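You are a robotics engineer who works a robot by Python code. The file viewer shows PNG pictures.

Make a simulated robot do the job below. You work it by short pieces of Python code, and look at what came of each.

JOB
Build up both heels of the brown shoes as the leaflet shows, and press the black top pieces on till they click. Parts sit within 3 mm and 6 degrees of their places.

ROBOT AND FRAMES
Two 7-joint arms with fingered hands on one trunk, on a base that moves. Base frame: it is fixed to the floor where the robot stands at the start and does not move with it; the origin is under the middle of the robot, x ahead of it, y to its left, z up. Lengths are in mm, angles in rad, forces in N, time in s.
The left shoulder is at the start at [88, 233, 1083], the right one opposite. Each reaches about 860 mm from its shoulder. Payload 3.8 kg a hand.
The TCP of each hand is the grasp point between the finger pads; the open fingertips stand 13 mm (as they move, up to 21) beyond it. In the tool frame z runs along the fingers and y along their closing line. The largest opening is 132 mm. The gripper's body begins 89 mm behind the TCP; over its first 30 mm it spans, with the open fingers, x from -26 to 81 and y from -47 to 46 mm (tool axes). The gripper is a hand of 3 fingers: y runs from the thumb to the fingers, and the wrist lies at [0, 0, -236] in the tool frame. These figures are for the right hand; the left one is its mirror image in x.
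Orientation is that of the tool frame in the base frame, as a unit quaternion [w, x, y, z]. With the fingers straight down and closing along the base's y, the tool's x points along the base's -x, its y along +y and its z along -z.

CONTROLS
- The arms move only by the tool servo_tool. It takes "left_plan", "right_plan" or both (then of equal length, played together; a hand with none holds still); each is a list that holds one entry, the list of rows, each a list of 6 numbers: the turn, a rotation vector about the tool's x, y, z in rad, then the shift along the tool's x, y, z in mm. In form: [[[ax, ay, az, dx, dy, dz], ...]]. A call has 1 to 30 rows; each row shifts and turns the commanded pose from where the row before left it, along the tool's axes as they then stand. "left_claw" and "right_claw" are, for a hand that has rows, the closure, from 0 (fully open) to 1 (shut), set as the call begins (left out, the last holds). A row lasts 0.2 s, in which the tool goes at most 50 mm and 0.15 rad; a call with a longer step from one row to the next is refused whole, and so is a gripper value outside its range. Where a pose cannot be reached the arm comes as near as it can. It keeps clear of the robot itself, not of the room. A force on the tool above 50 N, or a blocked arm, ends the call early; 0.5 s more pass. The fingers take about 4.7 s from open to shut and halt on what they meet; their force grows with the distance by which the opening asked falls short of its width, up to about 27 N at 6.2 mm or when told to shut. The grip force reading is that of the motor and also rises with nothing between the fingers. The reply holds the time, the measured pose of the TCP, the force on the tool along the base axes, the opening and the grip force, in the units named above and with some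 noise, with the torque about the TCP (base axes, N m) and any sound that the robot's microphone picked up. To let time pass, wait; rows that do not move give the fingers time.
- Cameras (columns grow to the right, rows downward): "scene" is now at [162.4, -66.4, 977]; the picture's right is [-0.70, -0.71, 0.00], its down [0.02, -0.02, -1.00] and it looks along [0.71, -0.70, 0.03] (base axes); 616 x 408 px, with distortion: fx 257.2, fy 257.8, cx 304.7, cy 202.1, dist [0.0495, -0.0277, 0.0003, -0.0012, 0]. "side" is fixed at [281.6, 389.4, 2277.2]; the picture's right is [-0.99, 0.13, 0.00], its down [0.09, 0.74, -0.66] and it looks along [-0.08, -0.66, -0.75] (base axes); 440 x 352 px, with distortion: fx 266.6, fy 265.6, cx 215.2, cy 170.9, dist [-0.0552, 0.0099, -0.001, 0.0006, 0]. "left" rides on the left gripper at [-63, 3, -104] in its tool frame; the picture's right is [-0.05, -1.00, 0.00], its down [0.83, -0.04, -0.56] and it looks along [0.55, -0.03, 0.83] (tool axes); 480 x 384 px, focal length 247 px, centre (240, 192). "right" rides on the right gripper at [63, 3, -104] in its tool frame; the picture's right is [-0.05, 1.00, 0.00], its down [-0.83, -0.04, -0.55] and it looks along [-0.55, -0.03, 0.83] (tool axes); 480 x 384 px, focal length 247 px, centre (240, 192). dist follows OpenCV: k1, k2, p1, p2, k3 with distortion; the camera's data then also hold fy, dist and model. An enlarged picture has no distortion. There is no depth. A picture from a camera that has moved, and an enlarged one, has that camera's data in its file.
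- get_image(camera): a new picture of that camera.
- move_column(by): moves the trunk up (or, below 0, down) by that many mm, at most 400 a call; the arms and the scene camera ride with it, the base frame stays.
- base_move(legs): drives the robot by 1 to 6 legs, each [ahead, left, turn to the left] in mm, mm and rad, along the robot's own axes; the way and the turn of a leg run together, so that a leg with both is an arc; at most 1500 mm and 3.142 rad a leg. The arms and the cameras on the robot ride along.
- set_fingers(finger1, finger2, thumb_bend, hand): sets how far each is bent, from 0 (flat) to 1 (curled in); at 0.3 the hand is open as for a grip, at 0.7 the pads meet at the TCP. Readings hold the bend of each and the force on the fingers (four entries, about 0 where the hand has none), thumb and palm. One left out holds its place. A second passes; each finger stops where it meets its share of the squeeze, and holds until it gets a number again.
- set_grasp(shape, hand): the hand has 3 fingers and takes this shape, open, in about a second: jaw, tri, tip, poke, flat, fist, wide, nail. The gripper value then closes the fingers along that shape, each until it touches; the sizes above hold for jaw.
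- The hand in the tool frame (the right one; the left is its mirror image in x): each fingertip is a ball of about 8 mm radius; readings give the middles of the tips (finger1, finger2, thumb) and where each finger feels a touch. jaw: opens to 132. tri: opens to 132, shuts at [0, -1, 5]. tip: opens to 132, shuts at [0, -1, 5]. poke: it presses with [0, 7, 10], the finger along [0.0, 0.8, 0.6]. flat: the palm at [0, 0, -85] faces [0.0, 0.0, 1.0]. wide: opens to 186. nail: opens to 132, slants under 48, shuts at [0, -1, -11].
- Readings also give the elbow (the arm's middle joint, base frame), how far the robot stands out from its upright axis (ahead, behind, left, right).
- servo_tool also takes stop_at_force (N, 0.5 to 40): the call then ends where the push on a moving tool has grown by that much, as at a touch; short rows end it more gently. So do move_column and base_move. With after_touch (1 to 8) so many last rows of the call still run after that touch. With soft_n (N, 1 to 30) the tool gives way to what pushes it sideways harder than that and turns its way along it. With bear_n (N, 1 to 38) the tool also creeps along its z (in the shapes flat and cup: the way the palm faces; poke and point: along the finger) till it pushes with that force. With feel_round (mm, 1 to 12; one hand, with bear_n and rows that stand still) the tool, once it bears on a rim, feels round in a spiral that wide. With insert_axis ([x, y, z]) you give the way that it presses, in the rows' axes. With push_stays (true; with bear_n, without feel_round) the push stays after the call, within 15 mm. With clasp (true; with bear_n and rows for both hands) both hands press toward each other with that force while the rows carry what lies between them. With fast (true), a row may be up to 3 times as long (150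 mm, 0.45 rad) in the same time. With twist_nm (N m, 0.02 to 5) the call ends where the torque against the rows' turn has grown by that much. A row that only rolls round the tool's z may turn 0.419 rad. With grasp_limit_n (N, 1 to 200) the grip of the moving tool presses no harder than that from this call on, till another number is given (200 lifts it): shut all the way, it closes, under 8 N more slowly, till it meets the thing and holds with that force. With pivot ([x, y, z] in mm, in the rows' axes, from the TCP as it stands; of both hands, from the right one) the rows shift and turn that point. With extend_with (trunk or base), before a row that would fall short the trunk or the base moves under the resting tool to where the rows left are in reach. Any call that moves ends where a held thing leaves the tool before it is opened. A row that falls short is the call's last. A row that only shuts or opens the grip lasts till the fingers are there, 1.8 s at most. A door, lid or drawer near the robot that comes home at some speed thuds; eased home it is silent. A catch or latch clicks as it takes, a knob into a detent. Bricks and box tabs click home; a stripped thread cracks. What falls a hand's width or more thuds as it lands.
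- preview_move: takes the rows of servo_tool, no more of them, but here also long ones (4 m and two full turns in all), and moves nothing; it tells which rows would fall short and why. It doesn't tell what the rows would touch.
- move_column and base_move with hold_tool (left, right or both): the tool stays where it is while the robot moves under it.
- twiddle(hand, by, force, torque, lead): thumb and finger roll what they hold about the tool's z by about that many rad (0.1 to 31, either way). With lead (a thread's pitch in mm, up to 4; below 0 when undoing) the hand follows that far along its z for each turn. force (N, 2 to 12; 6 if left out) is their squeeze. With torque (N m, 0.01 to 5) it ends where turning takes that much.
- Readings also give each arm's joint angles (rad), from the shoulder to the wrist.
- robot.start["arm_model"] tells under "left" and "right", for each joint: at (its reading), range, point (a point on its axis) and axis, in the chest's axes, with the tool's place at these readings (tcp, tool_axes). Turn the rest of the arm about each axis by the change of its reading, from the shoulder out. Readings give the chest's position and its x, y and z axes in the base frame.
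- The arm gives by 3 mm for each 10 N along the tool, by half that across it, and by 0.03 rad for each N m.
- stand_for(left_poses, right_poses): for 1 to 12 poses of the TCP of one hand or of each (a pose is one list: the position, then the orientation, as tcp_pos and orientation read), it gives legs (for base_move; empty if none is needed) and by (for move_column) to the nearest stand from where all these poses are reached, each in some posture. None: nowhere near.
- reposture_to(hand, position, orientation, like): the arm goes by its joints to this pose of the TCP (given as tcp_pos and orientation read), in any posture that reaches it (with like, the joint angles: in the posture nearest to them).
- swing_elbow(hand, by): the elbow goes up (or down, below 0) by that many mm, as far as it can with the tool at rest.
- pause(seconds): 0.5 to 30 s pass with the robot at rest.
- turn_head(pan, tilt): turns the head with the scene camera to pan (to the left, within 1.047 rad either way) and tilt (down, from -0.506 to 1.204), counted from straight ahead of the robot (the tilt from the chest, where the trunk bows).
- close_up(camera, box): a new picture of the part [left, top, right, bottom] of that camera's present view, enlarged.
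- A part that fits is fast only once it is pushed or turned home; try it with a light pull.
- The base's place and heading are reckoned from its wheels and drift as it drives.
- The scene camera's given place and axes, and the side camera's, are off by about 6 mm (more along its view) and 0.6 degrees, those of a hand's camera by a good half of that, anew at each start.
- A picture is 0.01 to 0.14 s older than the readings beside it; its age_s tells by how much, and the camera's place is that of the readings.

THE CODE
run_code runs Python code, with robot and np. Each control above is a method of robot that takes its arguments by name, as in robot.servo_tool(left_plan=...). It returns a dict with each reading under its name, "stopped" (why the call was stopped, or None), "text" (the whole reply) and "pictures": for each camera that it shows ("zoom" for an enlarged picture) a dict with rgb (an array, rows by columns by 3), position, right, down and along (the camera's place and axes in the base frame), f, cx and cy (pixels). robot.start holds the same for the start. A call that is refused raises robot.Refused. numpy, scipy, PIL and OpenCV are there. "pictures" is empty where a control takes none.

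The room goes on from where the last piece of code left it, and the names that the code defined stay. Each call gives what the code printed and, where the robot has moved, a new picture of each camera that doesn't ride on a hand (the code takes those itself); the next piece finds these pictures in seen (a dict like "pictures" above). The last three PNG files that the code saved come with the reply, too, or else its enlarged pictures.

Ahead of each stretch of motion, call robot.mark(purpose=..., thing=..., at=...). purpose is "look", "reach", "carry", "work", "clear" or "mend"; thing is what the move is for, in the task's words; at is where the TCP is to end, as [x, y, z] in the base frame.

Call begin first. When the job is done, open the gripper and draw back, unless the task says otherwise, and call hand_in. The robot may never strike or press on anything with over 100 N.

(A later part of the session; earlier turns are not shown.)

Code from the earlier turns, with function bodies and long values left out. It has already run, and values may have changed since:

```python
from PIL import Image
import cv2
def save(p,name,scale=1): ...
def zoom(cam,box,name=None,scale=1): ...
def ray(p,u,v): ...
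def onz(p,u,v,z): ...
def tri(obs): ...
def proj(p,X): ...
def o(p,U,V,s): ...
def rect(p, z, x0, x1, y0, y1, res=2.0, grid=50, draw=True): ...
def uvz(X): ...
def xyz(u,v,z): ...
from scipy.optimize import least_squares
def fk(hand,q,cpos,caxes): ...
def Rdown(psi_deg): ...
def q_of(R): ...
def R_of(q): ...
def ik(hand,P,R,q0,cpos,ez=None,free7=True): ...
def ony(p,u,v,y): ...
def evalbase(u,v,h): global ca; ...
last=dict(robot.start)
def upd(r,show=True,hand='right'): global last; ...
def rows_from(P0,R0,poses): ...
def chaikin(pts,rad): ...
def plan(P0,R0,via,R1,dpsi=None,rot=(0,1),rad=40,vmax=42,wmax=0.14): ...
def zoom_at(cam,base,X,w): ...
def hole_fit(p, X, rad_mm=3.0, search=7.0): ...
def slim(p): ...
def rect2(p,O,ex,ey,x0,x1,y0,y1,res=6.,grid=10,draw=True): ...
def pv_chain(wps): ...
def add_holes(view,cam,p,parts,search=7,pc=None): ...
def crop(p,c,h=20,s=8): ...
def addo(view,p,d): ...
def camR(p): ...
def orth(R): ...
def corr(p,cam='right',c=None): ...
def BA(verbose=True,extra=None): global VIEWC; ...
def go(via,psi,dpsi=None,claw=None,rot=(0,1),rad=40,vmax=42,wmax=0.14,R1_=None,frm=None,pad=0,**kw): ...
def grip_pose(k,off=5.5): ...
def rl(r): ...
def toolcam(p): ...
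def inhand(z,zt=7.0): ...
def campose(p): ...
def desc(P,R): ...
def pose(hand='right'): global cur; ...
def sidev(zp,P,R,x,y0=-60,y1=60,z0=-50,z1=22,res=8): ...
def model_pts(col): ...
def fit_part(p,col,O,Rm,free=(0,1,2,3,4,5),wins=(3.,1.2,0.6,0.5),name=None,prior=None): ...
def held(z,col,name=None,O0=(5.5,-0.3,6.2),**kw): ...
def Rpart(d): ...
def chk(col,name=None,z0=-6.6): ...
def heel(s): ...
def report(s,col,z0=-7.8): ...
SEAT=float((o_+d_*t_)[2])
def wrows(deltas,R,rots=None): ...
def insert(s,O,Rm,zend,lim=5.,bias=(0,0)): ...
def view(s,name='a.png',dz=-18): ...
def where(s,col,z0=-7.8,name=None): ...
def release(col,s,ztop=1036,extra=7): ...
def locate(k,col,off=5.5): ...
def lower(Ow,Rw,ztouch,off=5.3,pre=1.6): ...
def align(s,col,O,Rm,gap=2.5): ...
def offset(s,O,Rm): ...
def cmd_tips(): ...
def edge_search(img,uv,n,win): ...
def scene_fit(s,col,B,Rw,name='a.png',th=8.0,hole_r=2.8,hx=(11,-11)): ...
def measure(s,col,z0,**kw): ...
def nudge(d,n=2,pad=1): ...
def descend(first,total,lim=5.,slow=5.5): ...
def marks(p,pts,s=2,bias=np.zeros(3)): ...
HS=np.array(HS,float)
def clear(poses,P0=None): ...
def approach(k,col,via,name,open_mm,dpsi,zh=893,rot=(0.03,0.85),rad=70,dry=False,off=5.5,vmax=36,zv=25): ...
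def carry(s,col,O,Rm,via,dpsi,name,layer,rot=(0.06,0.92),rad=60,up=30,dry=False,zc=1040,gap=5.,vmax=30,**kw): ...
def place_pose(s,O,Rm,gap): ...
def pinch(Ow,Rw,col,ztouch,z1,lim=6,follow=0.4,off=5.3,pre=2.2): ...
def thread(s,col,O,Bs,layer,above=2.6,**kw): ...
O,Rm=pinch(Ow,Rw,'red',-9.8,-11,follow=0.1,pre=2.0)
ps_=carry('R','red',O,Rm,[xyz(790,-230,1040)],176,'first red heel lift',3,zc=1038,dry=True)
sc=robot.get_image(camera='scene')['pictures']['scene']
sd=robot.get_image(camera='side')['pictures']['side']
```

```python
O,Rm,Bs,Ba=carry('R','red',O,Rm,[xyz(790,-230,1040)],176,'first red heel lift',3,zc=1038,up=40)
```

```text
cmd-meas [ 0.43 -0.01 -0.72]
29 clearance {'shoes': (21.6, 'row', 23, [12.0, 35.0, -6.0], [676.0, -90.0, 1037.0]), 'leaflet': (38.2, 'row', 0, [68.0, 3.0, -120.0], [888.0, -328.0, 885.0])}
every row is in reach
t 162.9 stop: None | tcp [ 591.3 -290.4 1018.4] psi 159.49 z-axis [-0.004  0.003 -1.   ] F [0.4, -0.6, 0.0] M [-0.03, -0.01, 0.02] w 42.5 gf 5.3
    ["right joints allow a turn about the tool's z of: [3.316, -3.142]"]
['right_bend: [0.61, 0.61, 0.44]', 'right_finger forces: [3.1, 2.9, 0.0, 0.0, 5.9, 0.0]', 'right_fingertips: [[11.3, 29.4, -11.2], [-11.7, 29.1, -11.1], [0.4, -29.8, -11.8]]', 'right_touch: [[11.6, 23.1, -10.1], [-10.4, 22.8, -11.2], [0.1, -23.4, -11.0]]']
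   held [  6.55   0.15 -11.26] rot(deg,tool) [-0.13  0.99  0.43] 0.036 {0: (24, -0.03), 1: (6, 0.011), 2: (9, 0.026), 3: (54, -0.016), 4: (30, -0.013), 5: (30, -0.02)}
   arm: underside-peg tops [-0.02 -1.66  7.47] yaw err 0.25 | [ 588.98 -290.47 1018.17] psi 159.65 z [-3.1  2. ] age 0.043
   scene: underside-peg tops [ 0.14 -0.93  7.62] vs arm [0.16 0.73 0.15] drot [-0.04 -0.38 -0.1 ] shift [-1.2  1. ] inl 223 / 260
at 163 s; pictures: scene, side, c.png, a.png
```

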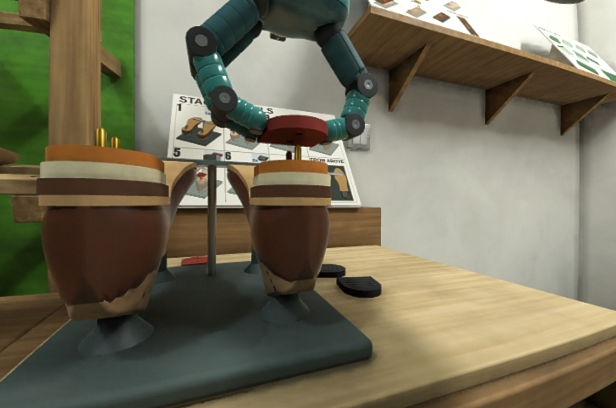

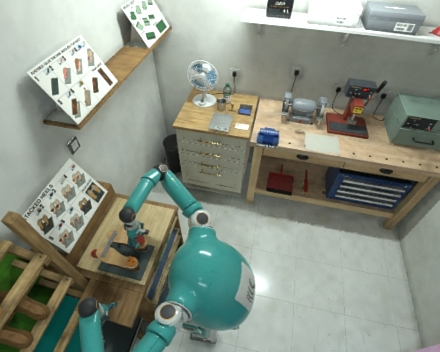

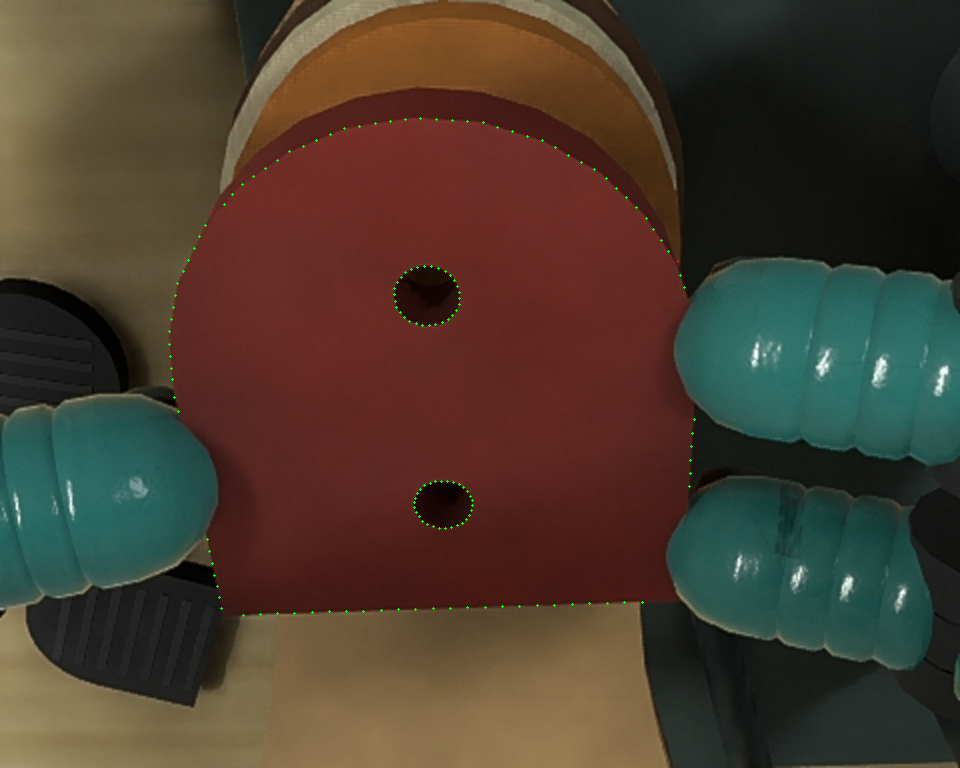

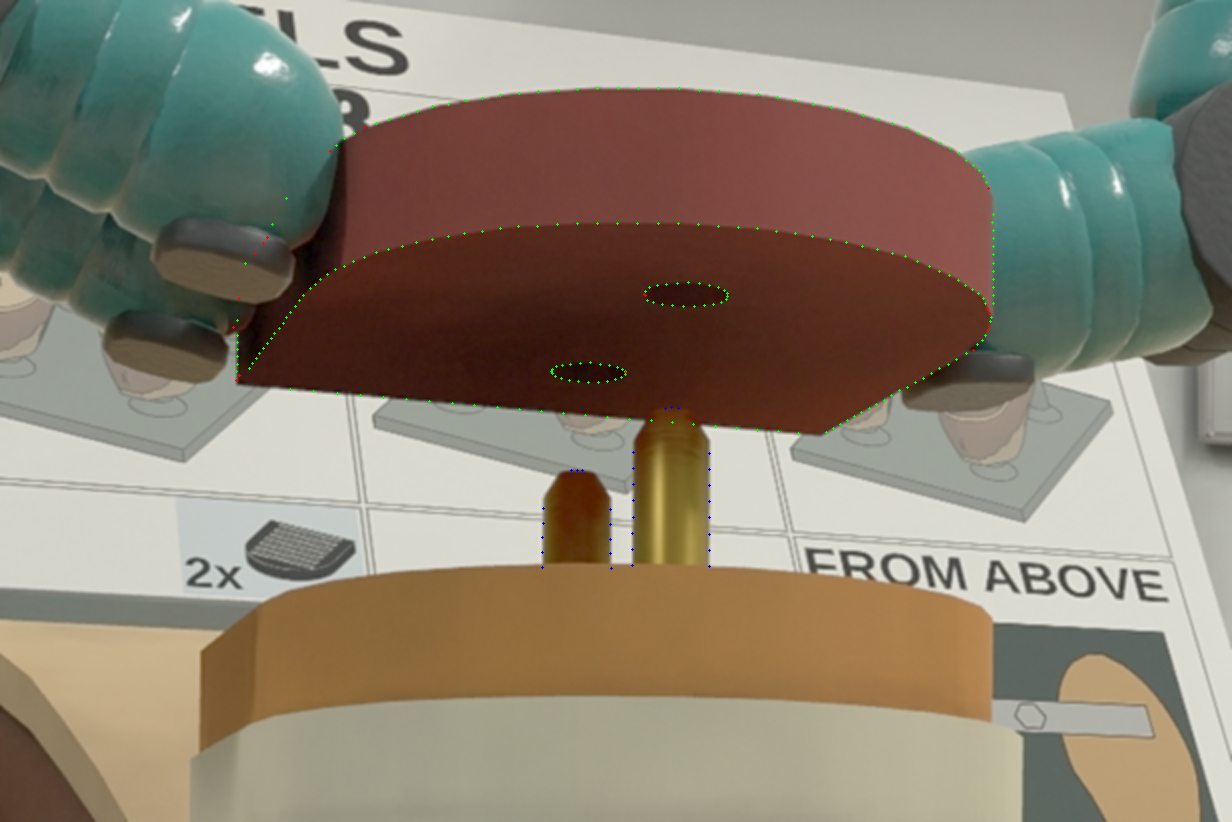

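```python
r=thread('R','red',O,Bs,3,above=2.2)
```

```text
t 164.8 stop: None | tcp [ 590.3 -289.8 1000.2] psi 159.49 z-axis [-0.004  0.003 -1.   ] F [-0.3, 0.1, 0.0] M [0.01, -0.02, 0.0] w 42.5 gf 5.3
    ["right joints allow a turn about the tool's z of: [3.316, -3.142]"]
['right_bend: [0.61, 0.61, 0.44]', 'right_finger forces: [3.1, 2.8, 0.0, 0.0, 5.9, 0.2]', 'right_fingertips: [[11.3, 29.4, -11.2], [-11.7, 29.1, -11.1], [0.4, -29.8, -11.8]]', 'right_touch: [[11.0, 23.4, -11.7], [-10.2, 23.0, -11.7], [-0.4, -23.2, -11.5]]']
   held [  6.5    0.16 -11.14] rot(deg,tool) [-0.12  0.85  0.44] 0.041 {0: (24, -0.008), 1: (6, 0.014), 2: (9, 0.01), 3: (54, -0.008), 4: (24, -0.009), 5: (30, -0.06)}
   underside: off (u,v) [-0.91 -1.3 ] over seat 24.43 | tool [ 588.19 -289.82  998.53] psi 159.51 z [-2.5  0.9]
at 165 s; pictures: scene, side, b.png
```

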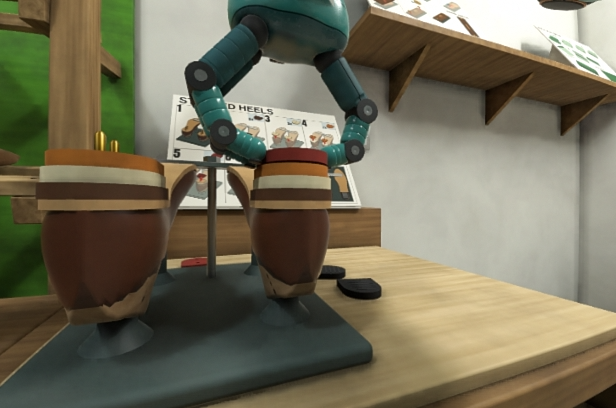

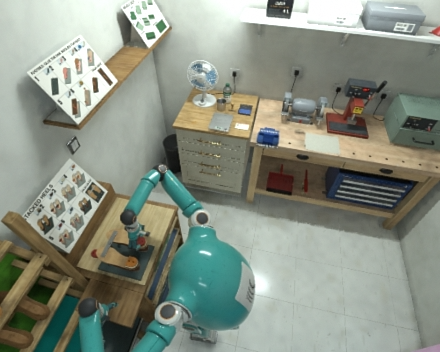

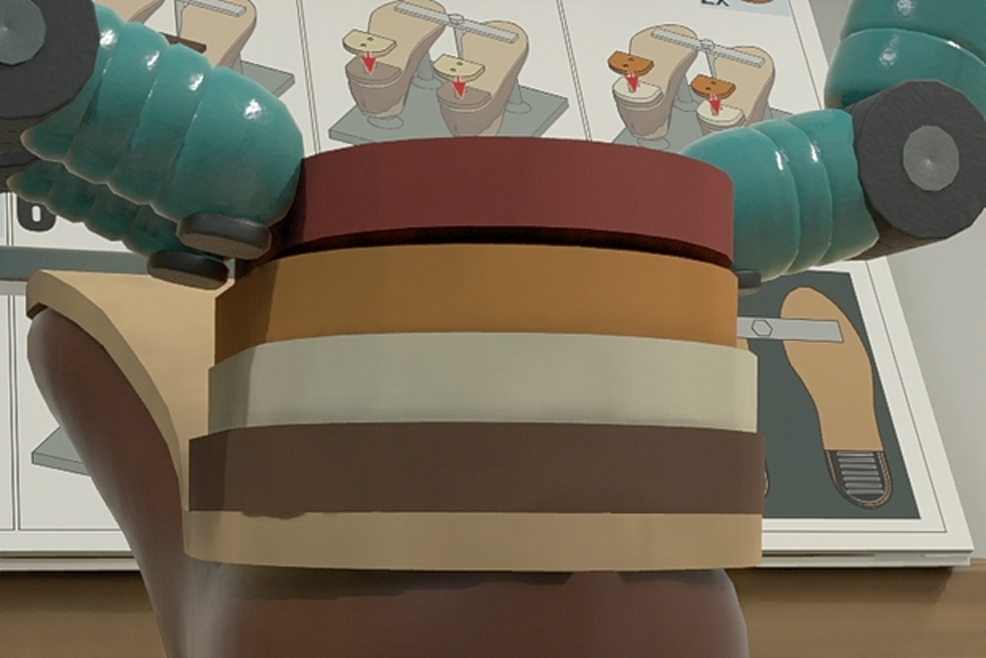

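```python
release('red','R'); view('R','a.png'); pose(); save(cur,'b.png',2)
print(HS.shape); print(HS.round(0).tolist())
```

```text
t 167.0 stop: None | tcp [ 589.9 -288.9 1036.2] psi 159.49 z-axis [-0.003  0.005 -1.   ] F [0.2, -0.5, -0.3] M [-0.01, -0.01, 0.0] w 52.7 gf 0.0
    ["right joints allow a turn about the tool's z of: [3.316, -3.142]"]
['right_bend: [0.56, 0.56, 0.42]', 'right_finger forces: [0.1, 0.0, 0.0, 0.0, 0.0, 0.0]', 'right_fingertips: [[11.9, 35.1, -7.2], [-12.6, 35.1, -7.1], [-0.3, -35.8, -8.8]]']
(28, 4)
[[12.0, 35.0, -6.0, 10.0], [12.0, 52.0, -18.0, 10.0], [12.0, 56.0, -35.0, 10.0], [12.0, 61.0, -52.0, 11.0], [12.0, 45.0, -72.0, 11.0], [-12.0, 35.0, -6.0, 10.0], [-12.0, 52.0, -18.0, 10.0], [-12.0, 56.0, -35.0, 10.0], [-12.0, 61.0, -52.0, 11.0], [-12.0, 45.0, -72.0, 11.0], [0.0, -36.0, -7.0, 11.0], [0.0, -52.0, -19.0, 11.0], [0.0, -57.0, -36.0, 12.0], [0.0, -62.0, -52.0, 12.0], [0.0, -46.0, -72.0, 13.0], [0.0, 22.0, -108.0, 28.0], [0.0, 0.0, -108.0, 28.0], [0.0, -22.0, -108.0, 28.0], [0.0, 12.0, -130.0, 28.0], [0.0, -12.0, -130.0, 28.0], [0.0, 0.0, -165.0, 36.0], [0.0, 0.0, -200.0, 36.0], [0.0, 0.0, -236.0, 42.0], [68.0, 3.0, -120.0, 21.0], [72.0, 3.0, -135.0, 15.0], [45.0, 3.0, -120.0, 9.0], [-34.0, 0.0, -112.0, 15.0], [-34.0, 0.0, -132.0, 15.0]]
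at 167 s; pictures: scene, side, a.png, b.png
```

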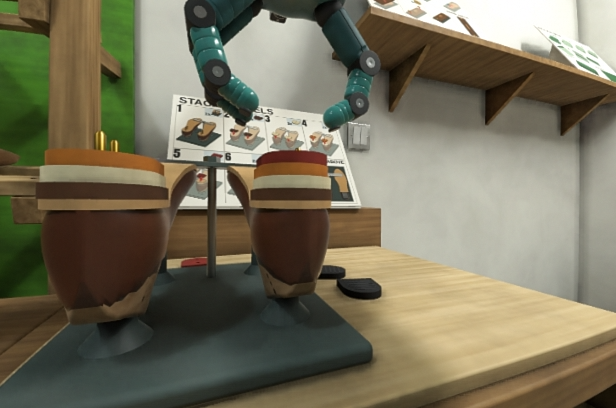

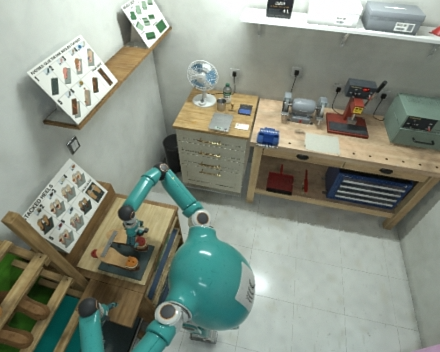

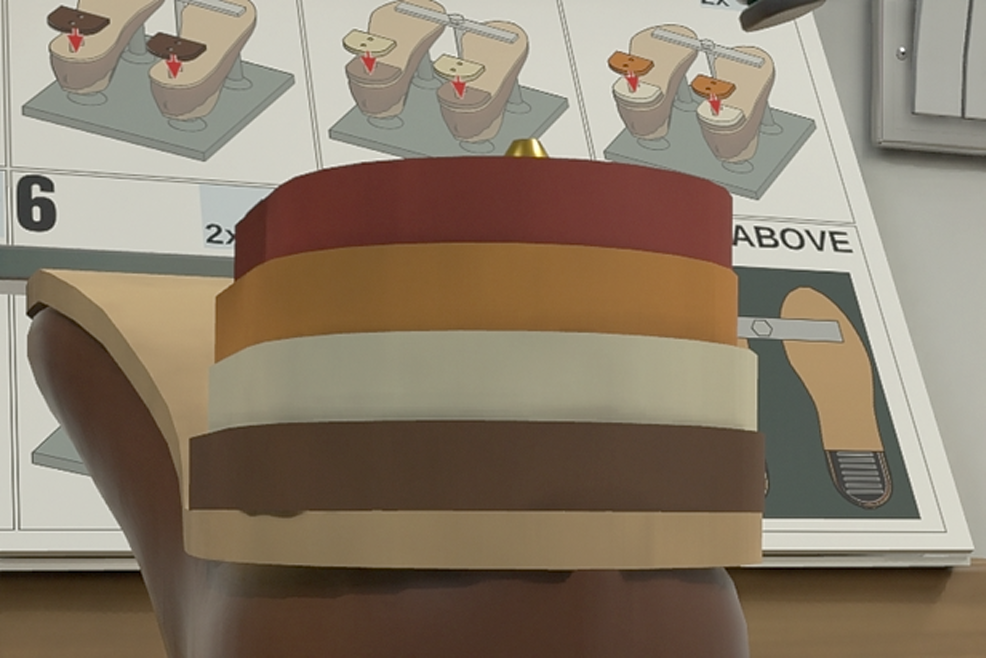

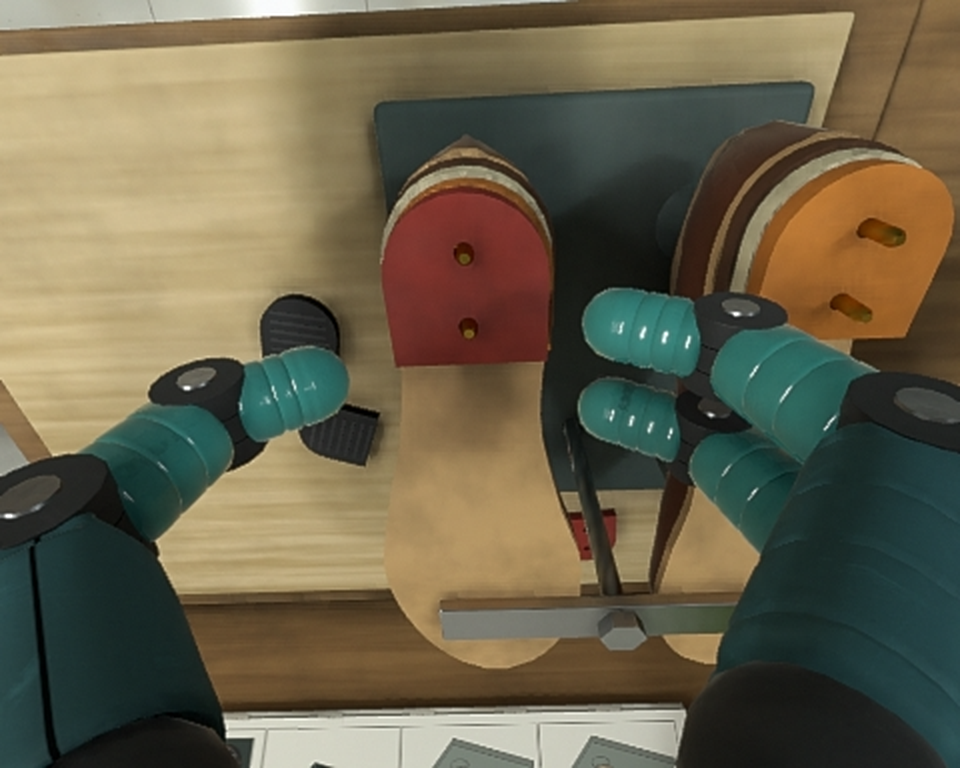

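```python
G,psi=grip_pose('redB'); print(uvz(G),psi)
for via,rot in (([xyz(790,-60,1055),xyz(900,0,1050)],(0.02,0.55)),([xyz(790,-60,1050),xyz(895,-20,1040)],(0.02,0.55)),([xyz(790,-110,1045),xyz(905,-90,1000)],(0.02,0.5))):
    approach('redB','red',via,'second red heel lift',48.6,-176,zh=892,rot=rot,zv=40,dry=True)
    print('---')
```

```text
[907.313   9.426 880.4  ] -16.06128363229534
30 clearance {'shoes': (20.9, 'row', 20, [0.0, -36.0, -7.0], [830.0, -37.0, 1053.0]), 'leaflet': (24.0, 'row', 30, [68.0, 3.0, -120.0], [907.0, 9.0, 892.0])}
every row is in reach
---
29 clearance {'shoes': (14.3, 'row', 19, [0.0, -36.0, -7.0], [829.0, -45.0, 1046.0]), 'leaflet': (24.0, 'row', 29, [68.0, 3.0, -120.0], [907.0, 9.0, 892.0])}
every row is in reach
---
30 clearance {'shoes': (4.6, 'row', 23, [0.0, -36.0, -7.0], [852.0, -99.0, 1021.0]), 'leaflet': (24.0, 'row', 30, [68.0, 3.0, -120.0], [907.0, 9.0, 892.0])}
every row is in reach
---
at 167 s; pictures: scene, side
```

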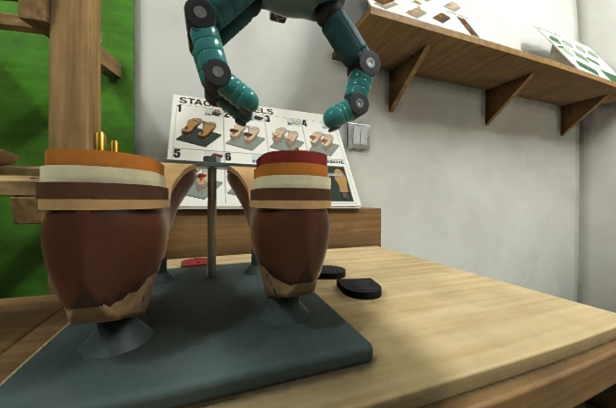

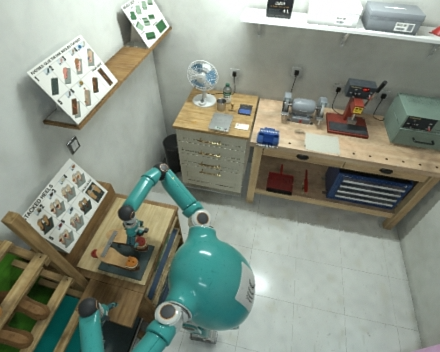

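```python
Ow,Rw=approach('redB','red',[xyz(790,-55,1056),xyz(903,2,1054)],'second red heel lift',48.6,-176,zh=892,rot=(0.02,0.58),zv=50,vmax=32)
sc=robot.get_image(camera='side')['pictures']['side']; z=zoom_at('side',sc,xyz(900,0,980),90); save(z,'a.png',2)
```

```text
30 clearance {'shoes': (22.8, 'row', 17, [0.0, -36.0, -7.0], [817.0, -39.0, 1055.0]), 'leaflet': (24.0, 'row', 30, [68.0, 3.0, -120.0], [907.0, 9.0, 892.0])}
every row is in reach
t 173.4 stop: None | tcp [ 853.8 -307.8  893.5] psi -16.21 z-axis [ 0.004 -0.001 -1.   ] F [0.2, 0.1, -0.4] M [-0.03, 0.01, 0.0] w 48.8 gf 0.1
    ["right joints allow a turn about the tool's z of: [0.873, -5.236]"]
['right_bend: [0.59, 0.59, 0.42]', 'right_finger forces: [0.0, 0.1, 0.0, 0.0, 0.1, 0.1]', 'right_fingertips: [[12.4, 32.0, -11.4], [-11.7, 31.3, -10.2], [0.5, -32.6, -12.1]]']
[2.332, 0.49, -1.89, 0.89, 2.161, -1.377, 2.257]
   part moved [1.04 0.37 0.46] yaw 0.19 0.03 {0: (24, -0.031), 1: (18, 0.004), 2: (18, 0.012), 3: (60, 0.003), 4: (30, -0.009), 5: (30, -0.027)} | in tool [ 5.87  0.68 13.89]
at 173 s; pictures: scene, side, b.png, c.png, a.png
```

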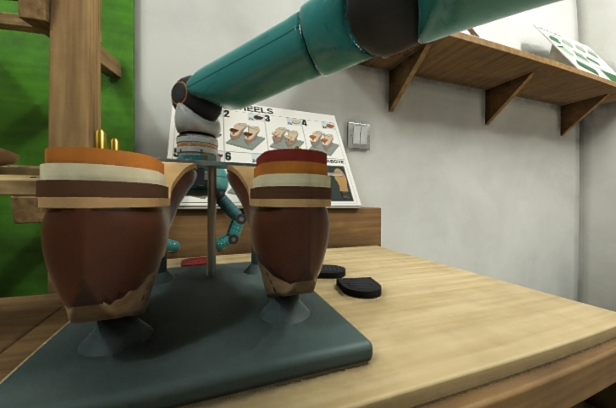

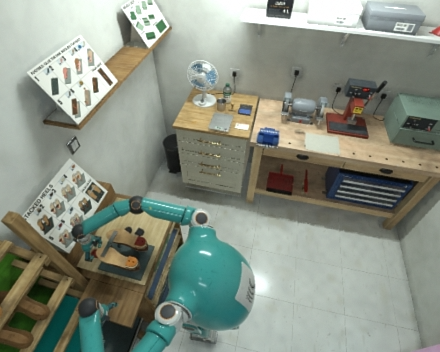

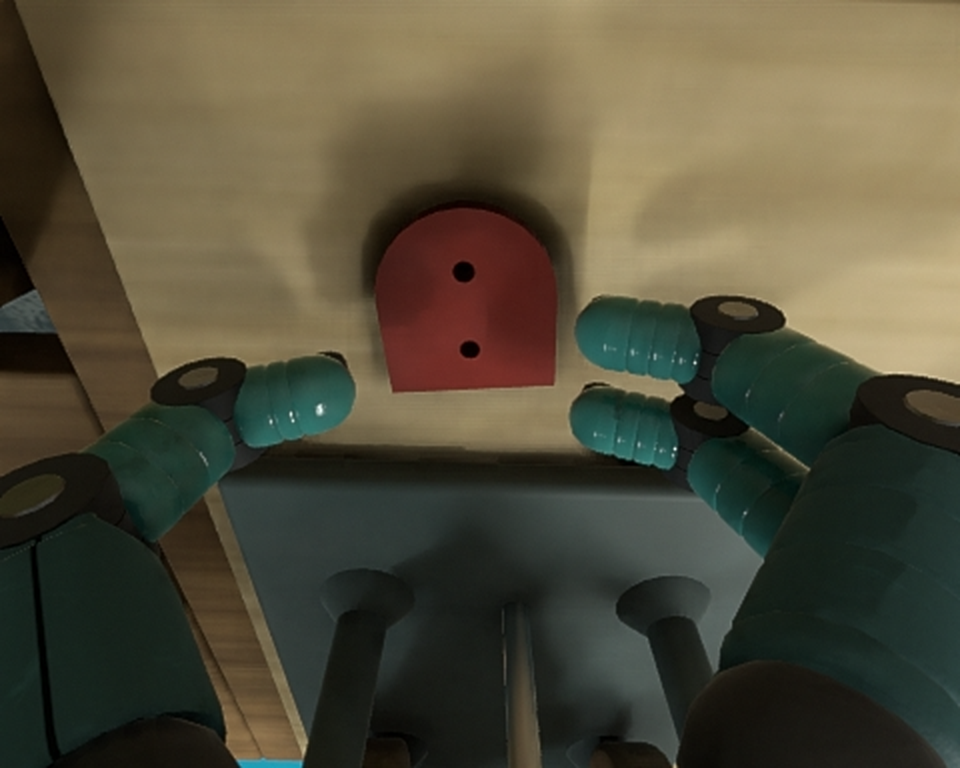

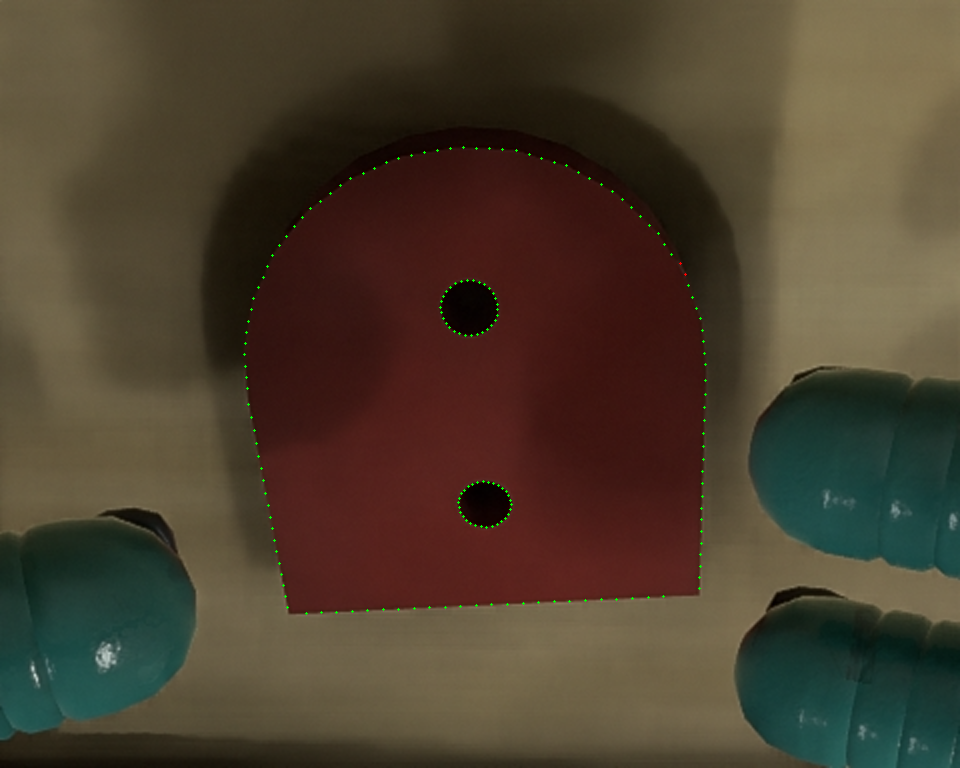

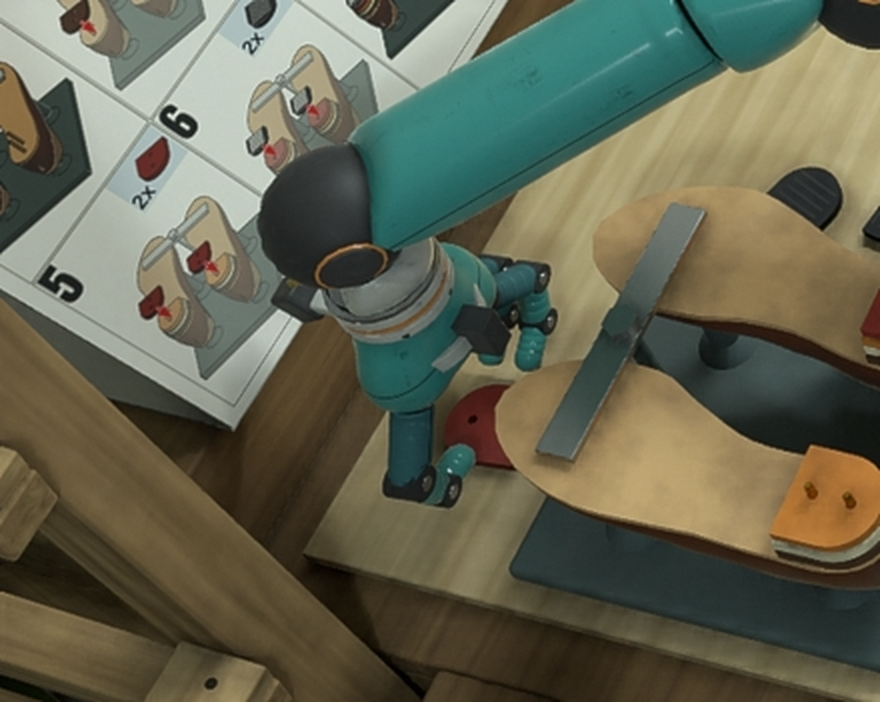

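```python
O,Rm=pinch(Ow,Rw,'red',-9.8,-11,follow=0.1,pre=2.0)
```

```text
t 175.3 stop: None | tcp [ 855.3 -309.6  869.5] psi -16.21 z-axis [ 0.004 -0.003 -1.   ] F [-2.5, -1.0, 7.1] M [-0.17, 0.04, -0.08] w 48.7 gf 0.1
    ["right joints allow a turn about the tool's z of: [0.873, -5.236]"]
['right_bend: [0.59, 0.59, 0.42]', 'right_finger forces: [3.5, 2.7, 0.0, 0.0, 0.1, 0.0]', 'right_fingertips: [[12.4, 32.0, -11.4], [-12.4, 32.2, -10.4], [0.5, -32.6, -12.1]]', 'right_touch: [[10.1, 27.5, -3.3], [-13.0, 27.1, -3.7], -]']
   held [  4.77  -1.1  -10.86] rot(deg,tool) [ 0.16  0.06 -0.38] 0.031 {0: (24, -0.024), 1: (18, -0.004), 2: (14, 0.0), 3: (60, -0.005), 4: (30, -0.012), 5: (30, -0.022)}
t 176.7 stop: None | tcp [ 854.6 -311.2  868.5] psi -16.32 z-axis [ 0.004 -0.003 -1.   ] F [-2.3, -2.0, 4.0] M [-0.08, 0.04, -0.04] w 43.5 gf 6.2
    ["right joints allow a turn about the tool's z of: [0.873, -5.236]"]
['right_bend: [0.61, 0.6, 0.45]', 'right_finger forces: [3.7, 5.5, 0.0, 0.1, 4.8, 0.0]', 'right_fingertips: [[12.4, 30.2, -11.5], [-12.6, 30.9, -11.1], [-0.4, -28.5, -12.0]]', 'right_touch: [[11.7, 24.5, -7.2], [-12.1, 25.1, -7.6], [-0.2, -21.6, -11.4]]']
   held [  4.79   0.99 -11.46] rot(deg,tool) [ 0.42  0.07 -0.26] 0.034 {0: (24, -0.022), 1: (10, -0.009), 2: (10, 0.004), 3: (54, -0.002), 4: (30, -0.011), 5: (30, -0.023)}
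at 177 s; pictures: scene, side, c.png
```

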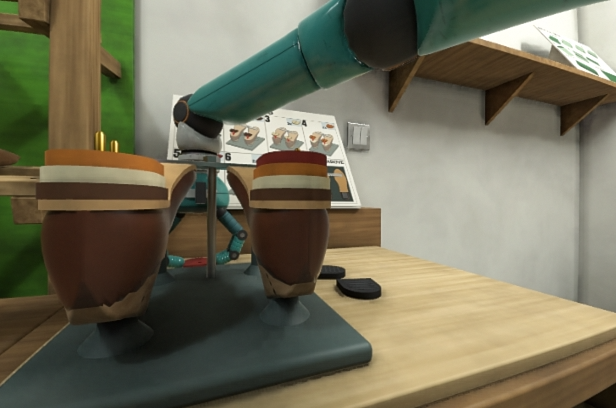

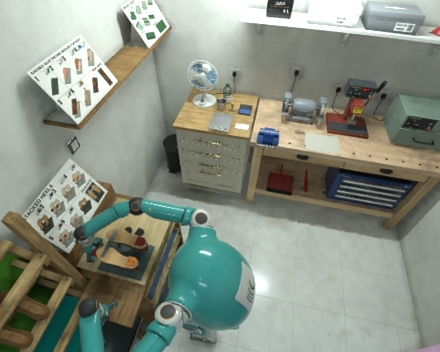

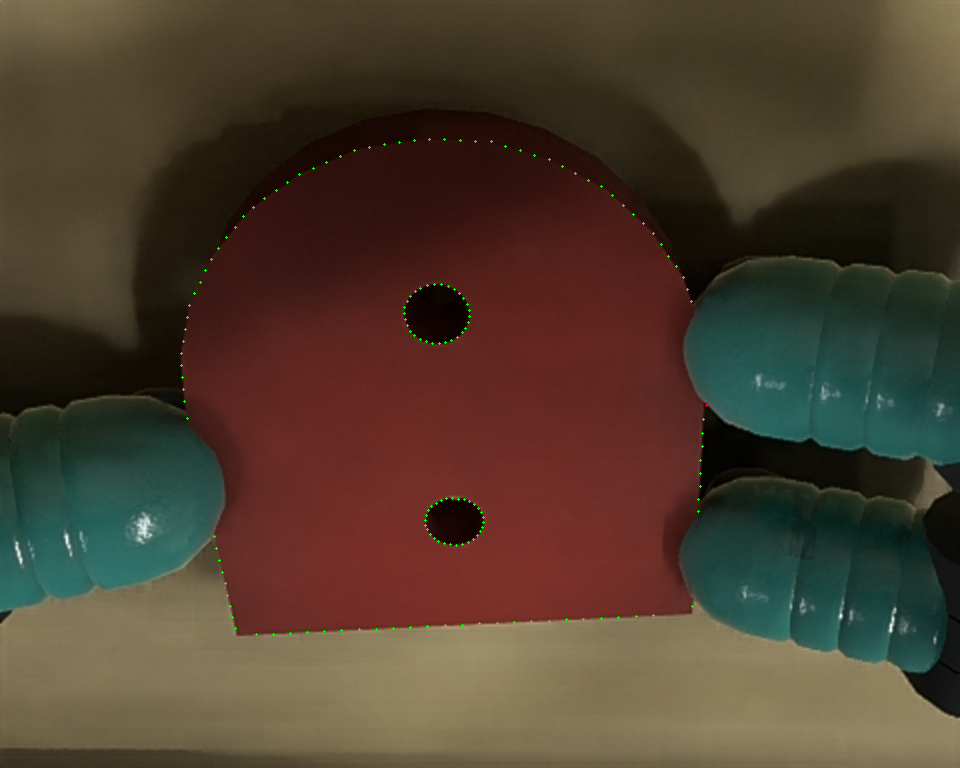

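```python
ps_=carry('L','red',O,Rm,[xyz(903,12,1054),xyz(790,30,1054)],176,'second red heel lift',3,zc=1038,up=70,rot=(0.36,0.93),dry=True)
for p,R in ps_: print(uvz(p).round(1), round(np.degrees(np.arctan2(R[1,0],R[0,0])),1))
```

```text
cmd-meas [ 1.81  1.61 -1.86]
33 clearance {'shoes': (25.9, 'row', 21, [-12.0, 35.0, -6.0], [748.0, 35.0, 1049.0]), 'leaflet': (18.3, 'row', 0, [68.0, 3.0, -120.0], [910.0, 9.0, 884.0])}
every row is in reach
[909.8   9.1 869.6] -16.3
[909.7   9.2 884.5] -16.3
[909.4   9.3 914.2] -16.3
[908.7   9.6 943.8] -16.3
[907.5  10.1 973.5] -16.3
[ 905.6   10.8 1003.2] -16.3
[ 899.4   12.1 1025.5] -13.6
[ 894.    13.1 1034.5] -5.9
[ 886.6   14.4 1042. ] 1.7
[ 877.8   15.9 1047.6] 9.4
[ 868.    17.5 1051.4] 17.0
[ 857.7   19.2 1053.3] 24.7
[ 847.2   20.9 1054. ] 32.4
[ 836.7   22.5 1053.9] 40.0
[ 826.3   24.2 1053.8] 47.7
[ 815.8   25.7 1053.5] 55.3
[ 805.3   27.3 1053.1] 63.0
[ 794.8   28.8 1052.6] 70.6
[ 784.3   30.3 1051.9] 78.3
[ 773.8   31.8 1051.2] 85.9
[ 763.3   33.2 1050.3] 93.6
[ 752.9   34.6 1049.4] 101.3
[ 742.4   36.  1048.3] 108.9
[ 731.9   37.3 1047.2] 116.6
[ 721.5   38.6 1045.9] 124.2
[ 711.    39.9 1044.7] 131.9
[ 700.6   41.2 1043.2] 139.5
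[ 690.2   42.5 1041.3] 147.2
[ 680.    43.8 1038.8] 154.8
[ 661.6   46.1 1030.9] 158.7
[ 654.1   47.1 1018.8] 158.7
[ 654.1   47.1 1016.5] 158.7
[ 654.1   47.1 1015.8] 158.7
at 177 s; pictures: scene, side
```

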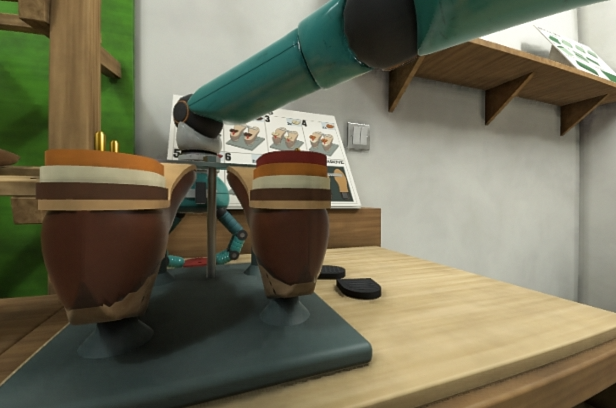

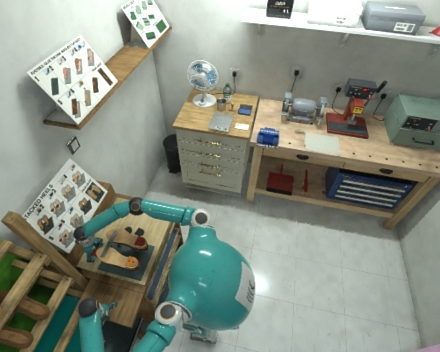

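```python
args=('L','red',O,Rm,[xyz(903,12,1054),xyz(790,30,1054)],176,'second red heel lift',3); kw=dict(zc=1038,up=70,rot=(0.27,0.94),vmax=34)
ps_=carry(*args,dry=True,**kw); c=clear(ps_[1:-4])
if len(ps_)<=30 and c['shoes'][0]>15:
    O,Rm,Bs,Ba=carry(*args,**kw)
```

```text
cmd-meas [ 1.81  1.61 -1.86]
31 clearance {'shoes': (26.0, 'row', 20, [-12.0, 35.0, -6.0], [747.0, 35.0, 1049.0]), 'leaflet': (19.3, 'row', 0, [68.0, 3.0, -120.0], [910.0, 9.0, 886.0])}
every row is in reach
at 177 s; pictures: scene, side
```

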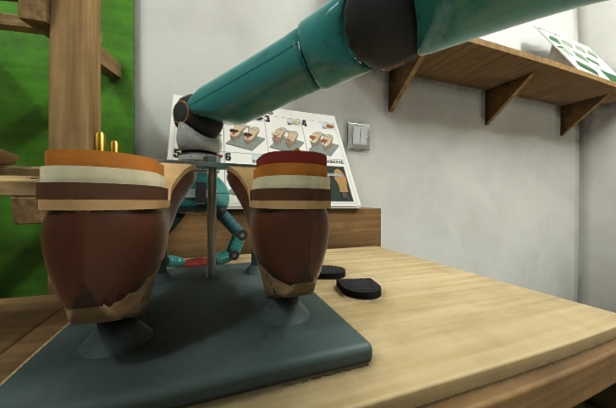

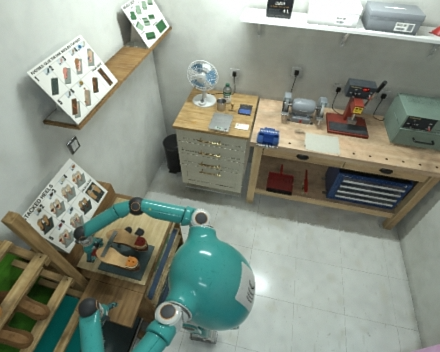

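```python
kw=dict(zc=1038,up=70,rot=(0.22,0.95),vmax=35)
ps_=carry(*args,dry=True,**kw); c=clear(ps_[1:-4])
if len(ps_)<=30 and c['shoes'][0]>15:
    O,Rm,Bs,Ba=carry(*args,**kw)
```

```text
cmd-meas [ 1.81  1.61 -1.86]
30 clearance {'shoes': (25.8, 'row', 8, [0.0, -36.0, -7.0], [894.0, 13.0, 1033.0]), 'leaflet': (19.6, 'row', 0, [68.0, 3.0, -120.0], [910.0, 9.0, 887.0])}
every row is in reach
cmd-meas [ 1.81  1.61 -1.86]
30 clearance {'shoes': (25.8, 'row', 8, [0.0, -36.0, -7.0], [894.0, 13.0, 1033.0]), 'leaflet': (19.6, 'row', 0, [68.0, 3.0, -120.0], [910.0, 9.0, 887.0])}
every row is in reach
t 182.9 stop: None | tcp [ 629.  -186.8 1016. ] psi 158.68 z-axis [-0.002  0.    -1.   ] F [0.8, 0.7, -1.0] M [-0.01, 0.02, 0.0] w 42.7 gf 5.6
    ["right joints allow a turn about the tool's z of: [3.142, -3.142]"]
['right_bend: [0.61, 0.61, 0.46]', 'right_finger forces: [1.9, 3.1, 0.1, 0.0, 5.0, 0.1]', 'right_fingertips: [[12.4, 30.2, -11.5], [-12.3, 29.9, -12.4], [-0.4, -29.9, -11.3]]', 'right_touch: [[10.7, 22.7, -11.7], [-11.8, 23.1, -10.9], [-0.2, -23.1, -10.1]]']
   held [  4.77   0.57 -10.55] rot(deg,tool) [-1.62 -0.78 -0.02] 0.039 {0: (24, -0.028), 1: (9, 0.004), 2: (9, 0.021), 3: (53, -0.005), 4: (30, -0.024), 5: (30, -0.035)}
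   arm: underside-peg tops [-0.04 -1.21  3.7 ] yaw err -0.20 | [ 627.14 -185.46 1015.1 ] psi 158.72 z [-1.5  0.5] age 0.04
   scene: underside-peg tops [-0.39 -1.    4.82] vs arm [-0.35  0.22  1.12] drot [ 0.04 -0.43  0.16] shift [-2.4  0.6] inl 216 / 260
at 183 s; pictures: scene, side, c.png, a.png
```

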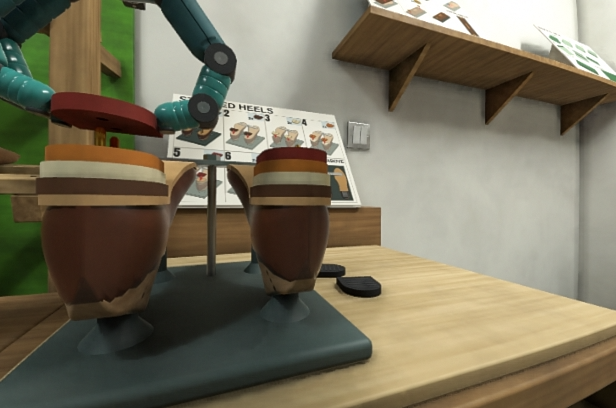

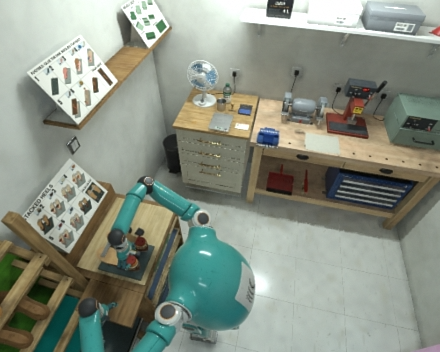

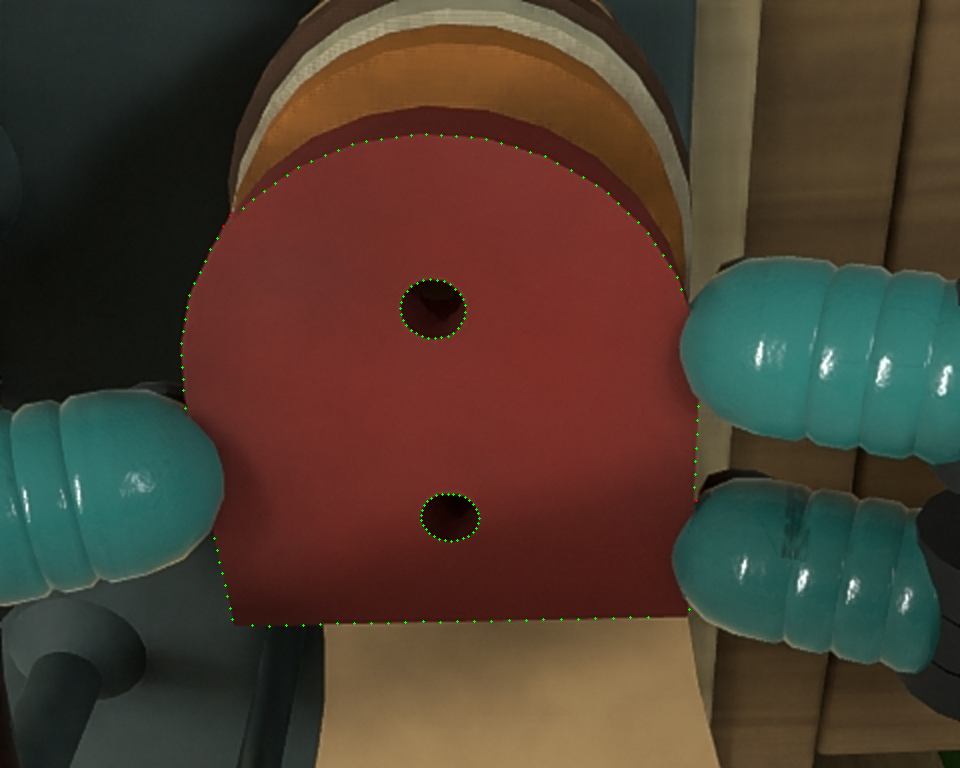

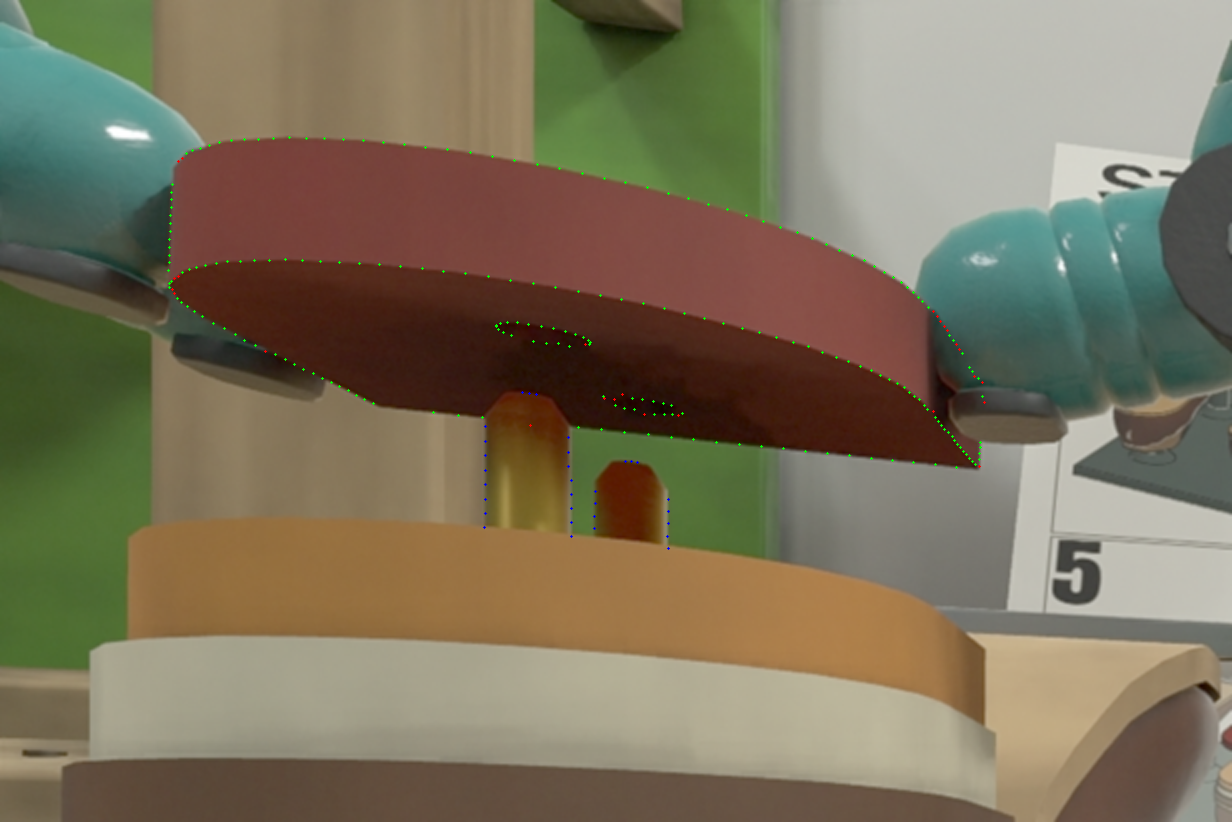

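```python
H,a=heel('L'); e=H-Bs
r=descend([e[0]*.85,e[1]*.85,e[2]+1.0],Bs[2]-(SEAT+24+2.2),slow=-e[2]+4)
O,Rm=where('L','red',O[2]); view('L','b.png')
```

```text
t 185.1 stop: None | tcp [ 629.3 -184.2  999.1] psi 158.68 z-axis [-0.002  0.    -1.   ] F [-0.3, 0.8, -0.2] M [-0.01, -0.03, -0.06] w 42.9 gf 6.5
    ["right joints allow a turn about the tool's z of: [3.142, -3.142]"]
['right_bend: [0.6, 0.6, 0.45]', 'right_finger forces: [2.4, 3.0, 0.0, 0.0, 5.2, 0.0]', 'right_fingertips: [[12.4, 30.2, -11.5], [-11.3, 30.4, -11.1], [0.0, -28.4, -12.3]]', 'right_touch: [[11.3, 24.2, -10.4], [-12.0, 24.3, -9.7], [-0.2, -22.5, -11.3]]']
   held [  4.76   0.99 -10.97] rot(deg,tool) [ 1.65 -0.2  -0.05] 0.034 {0: (24, -0.004), 1: (9, 0.005), 2: (8, 0.013), 3: (53, -0.006), 4: (30, -0.018), 5: (30, -0.029)}
   underside: off (u,v) [-0.53  0.26] over seat 25.70 | tool [ 627.28 -183.9   999.99] psi 158.73 z [-0.2 -0. ]
at 185 s; pictures: scene, side, b.png
```

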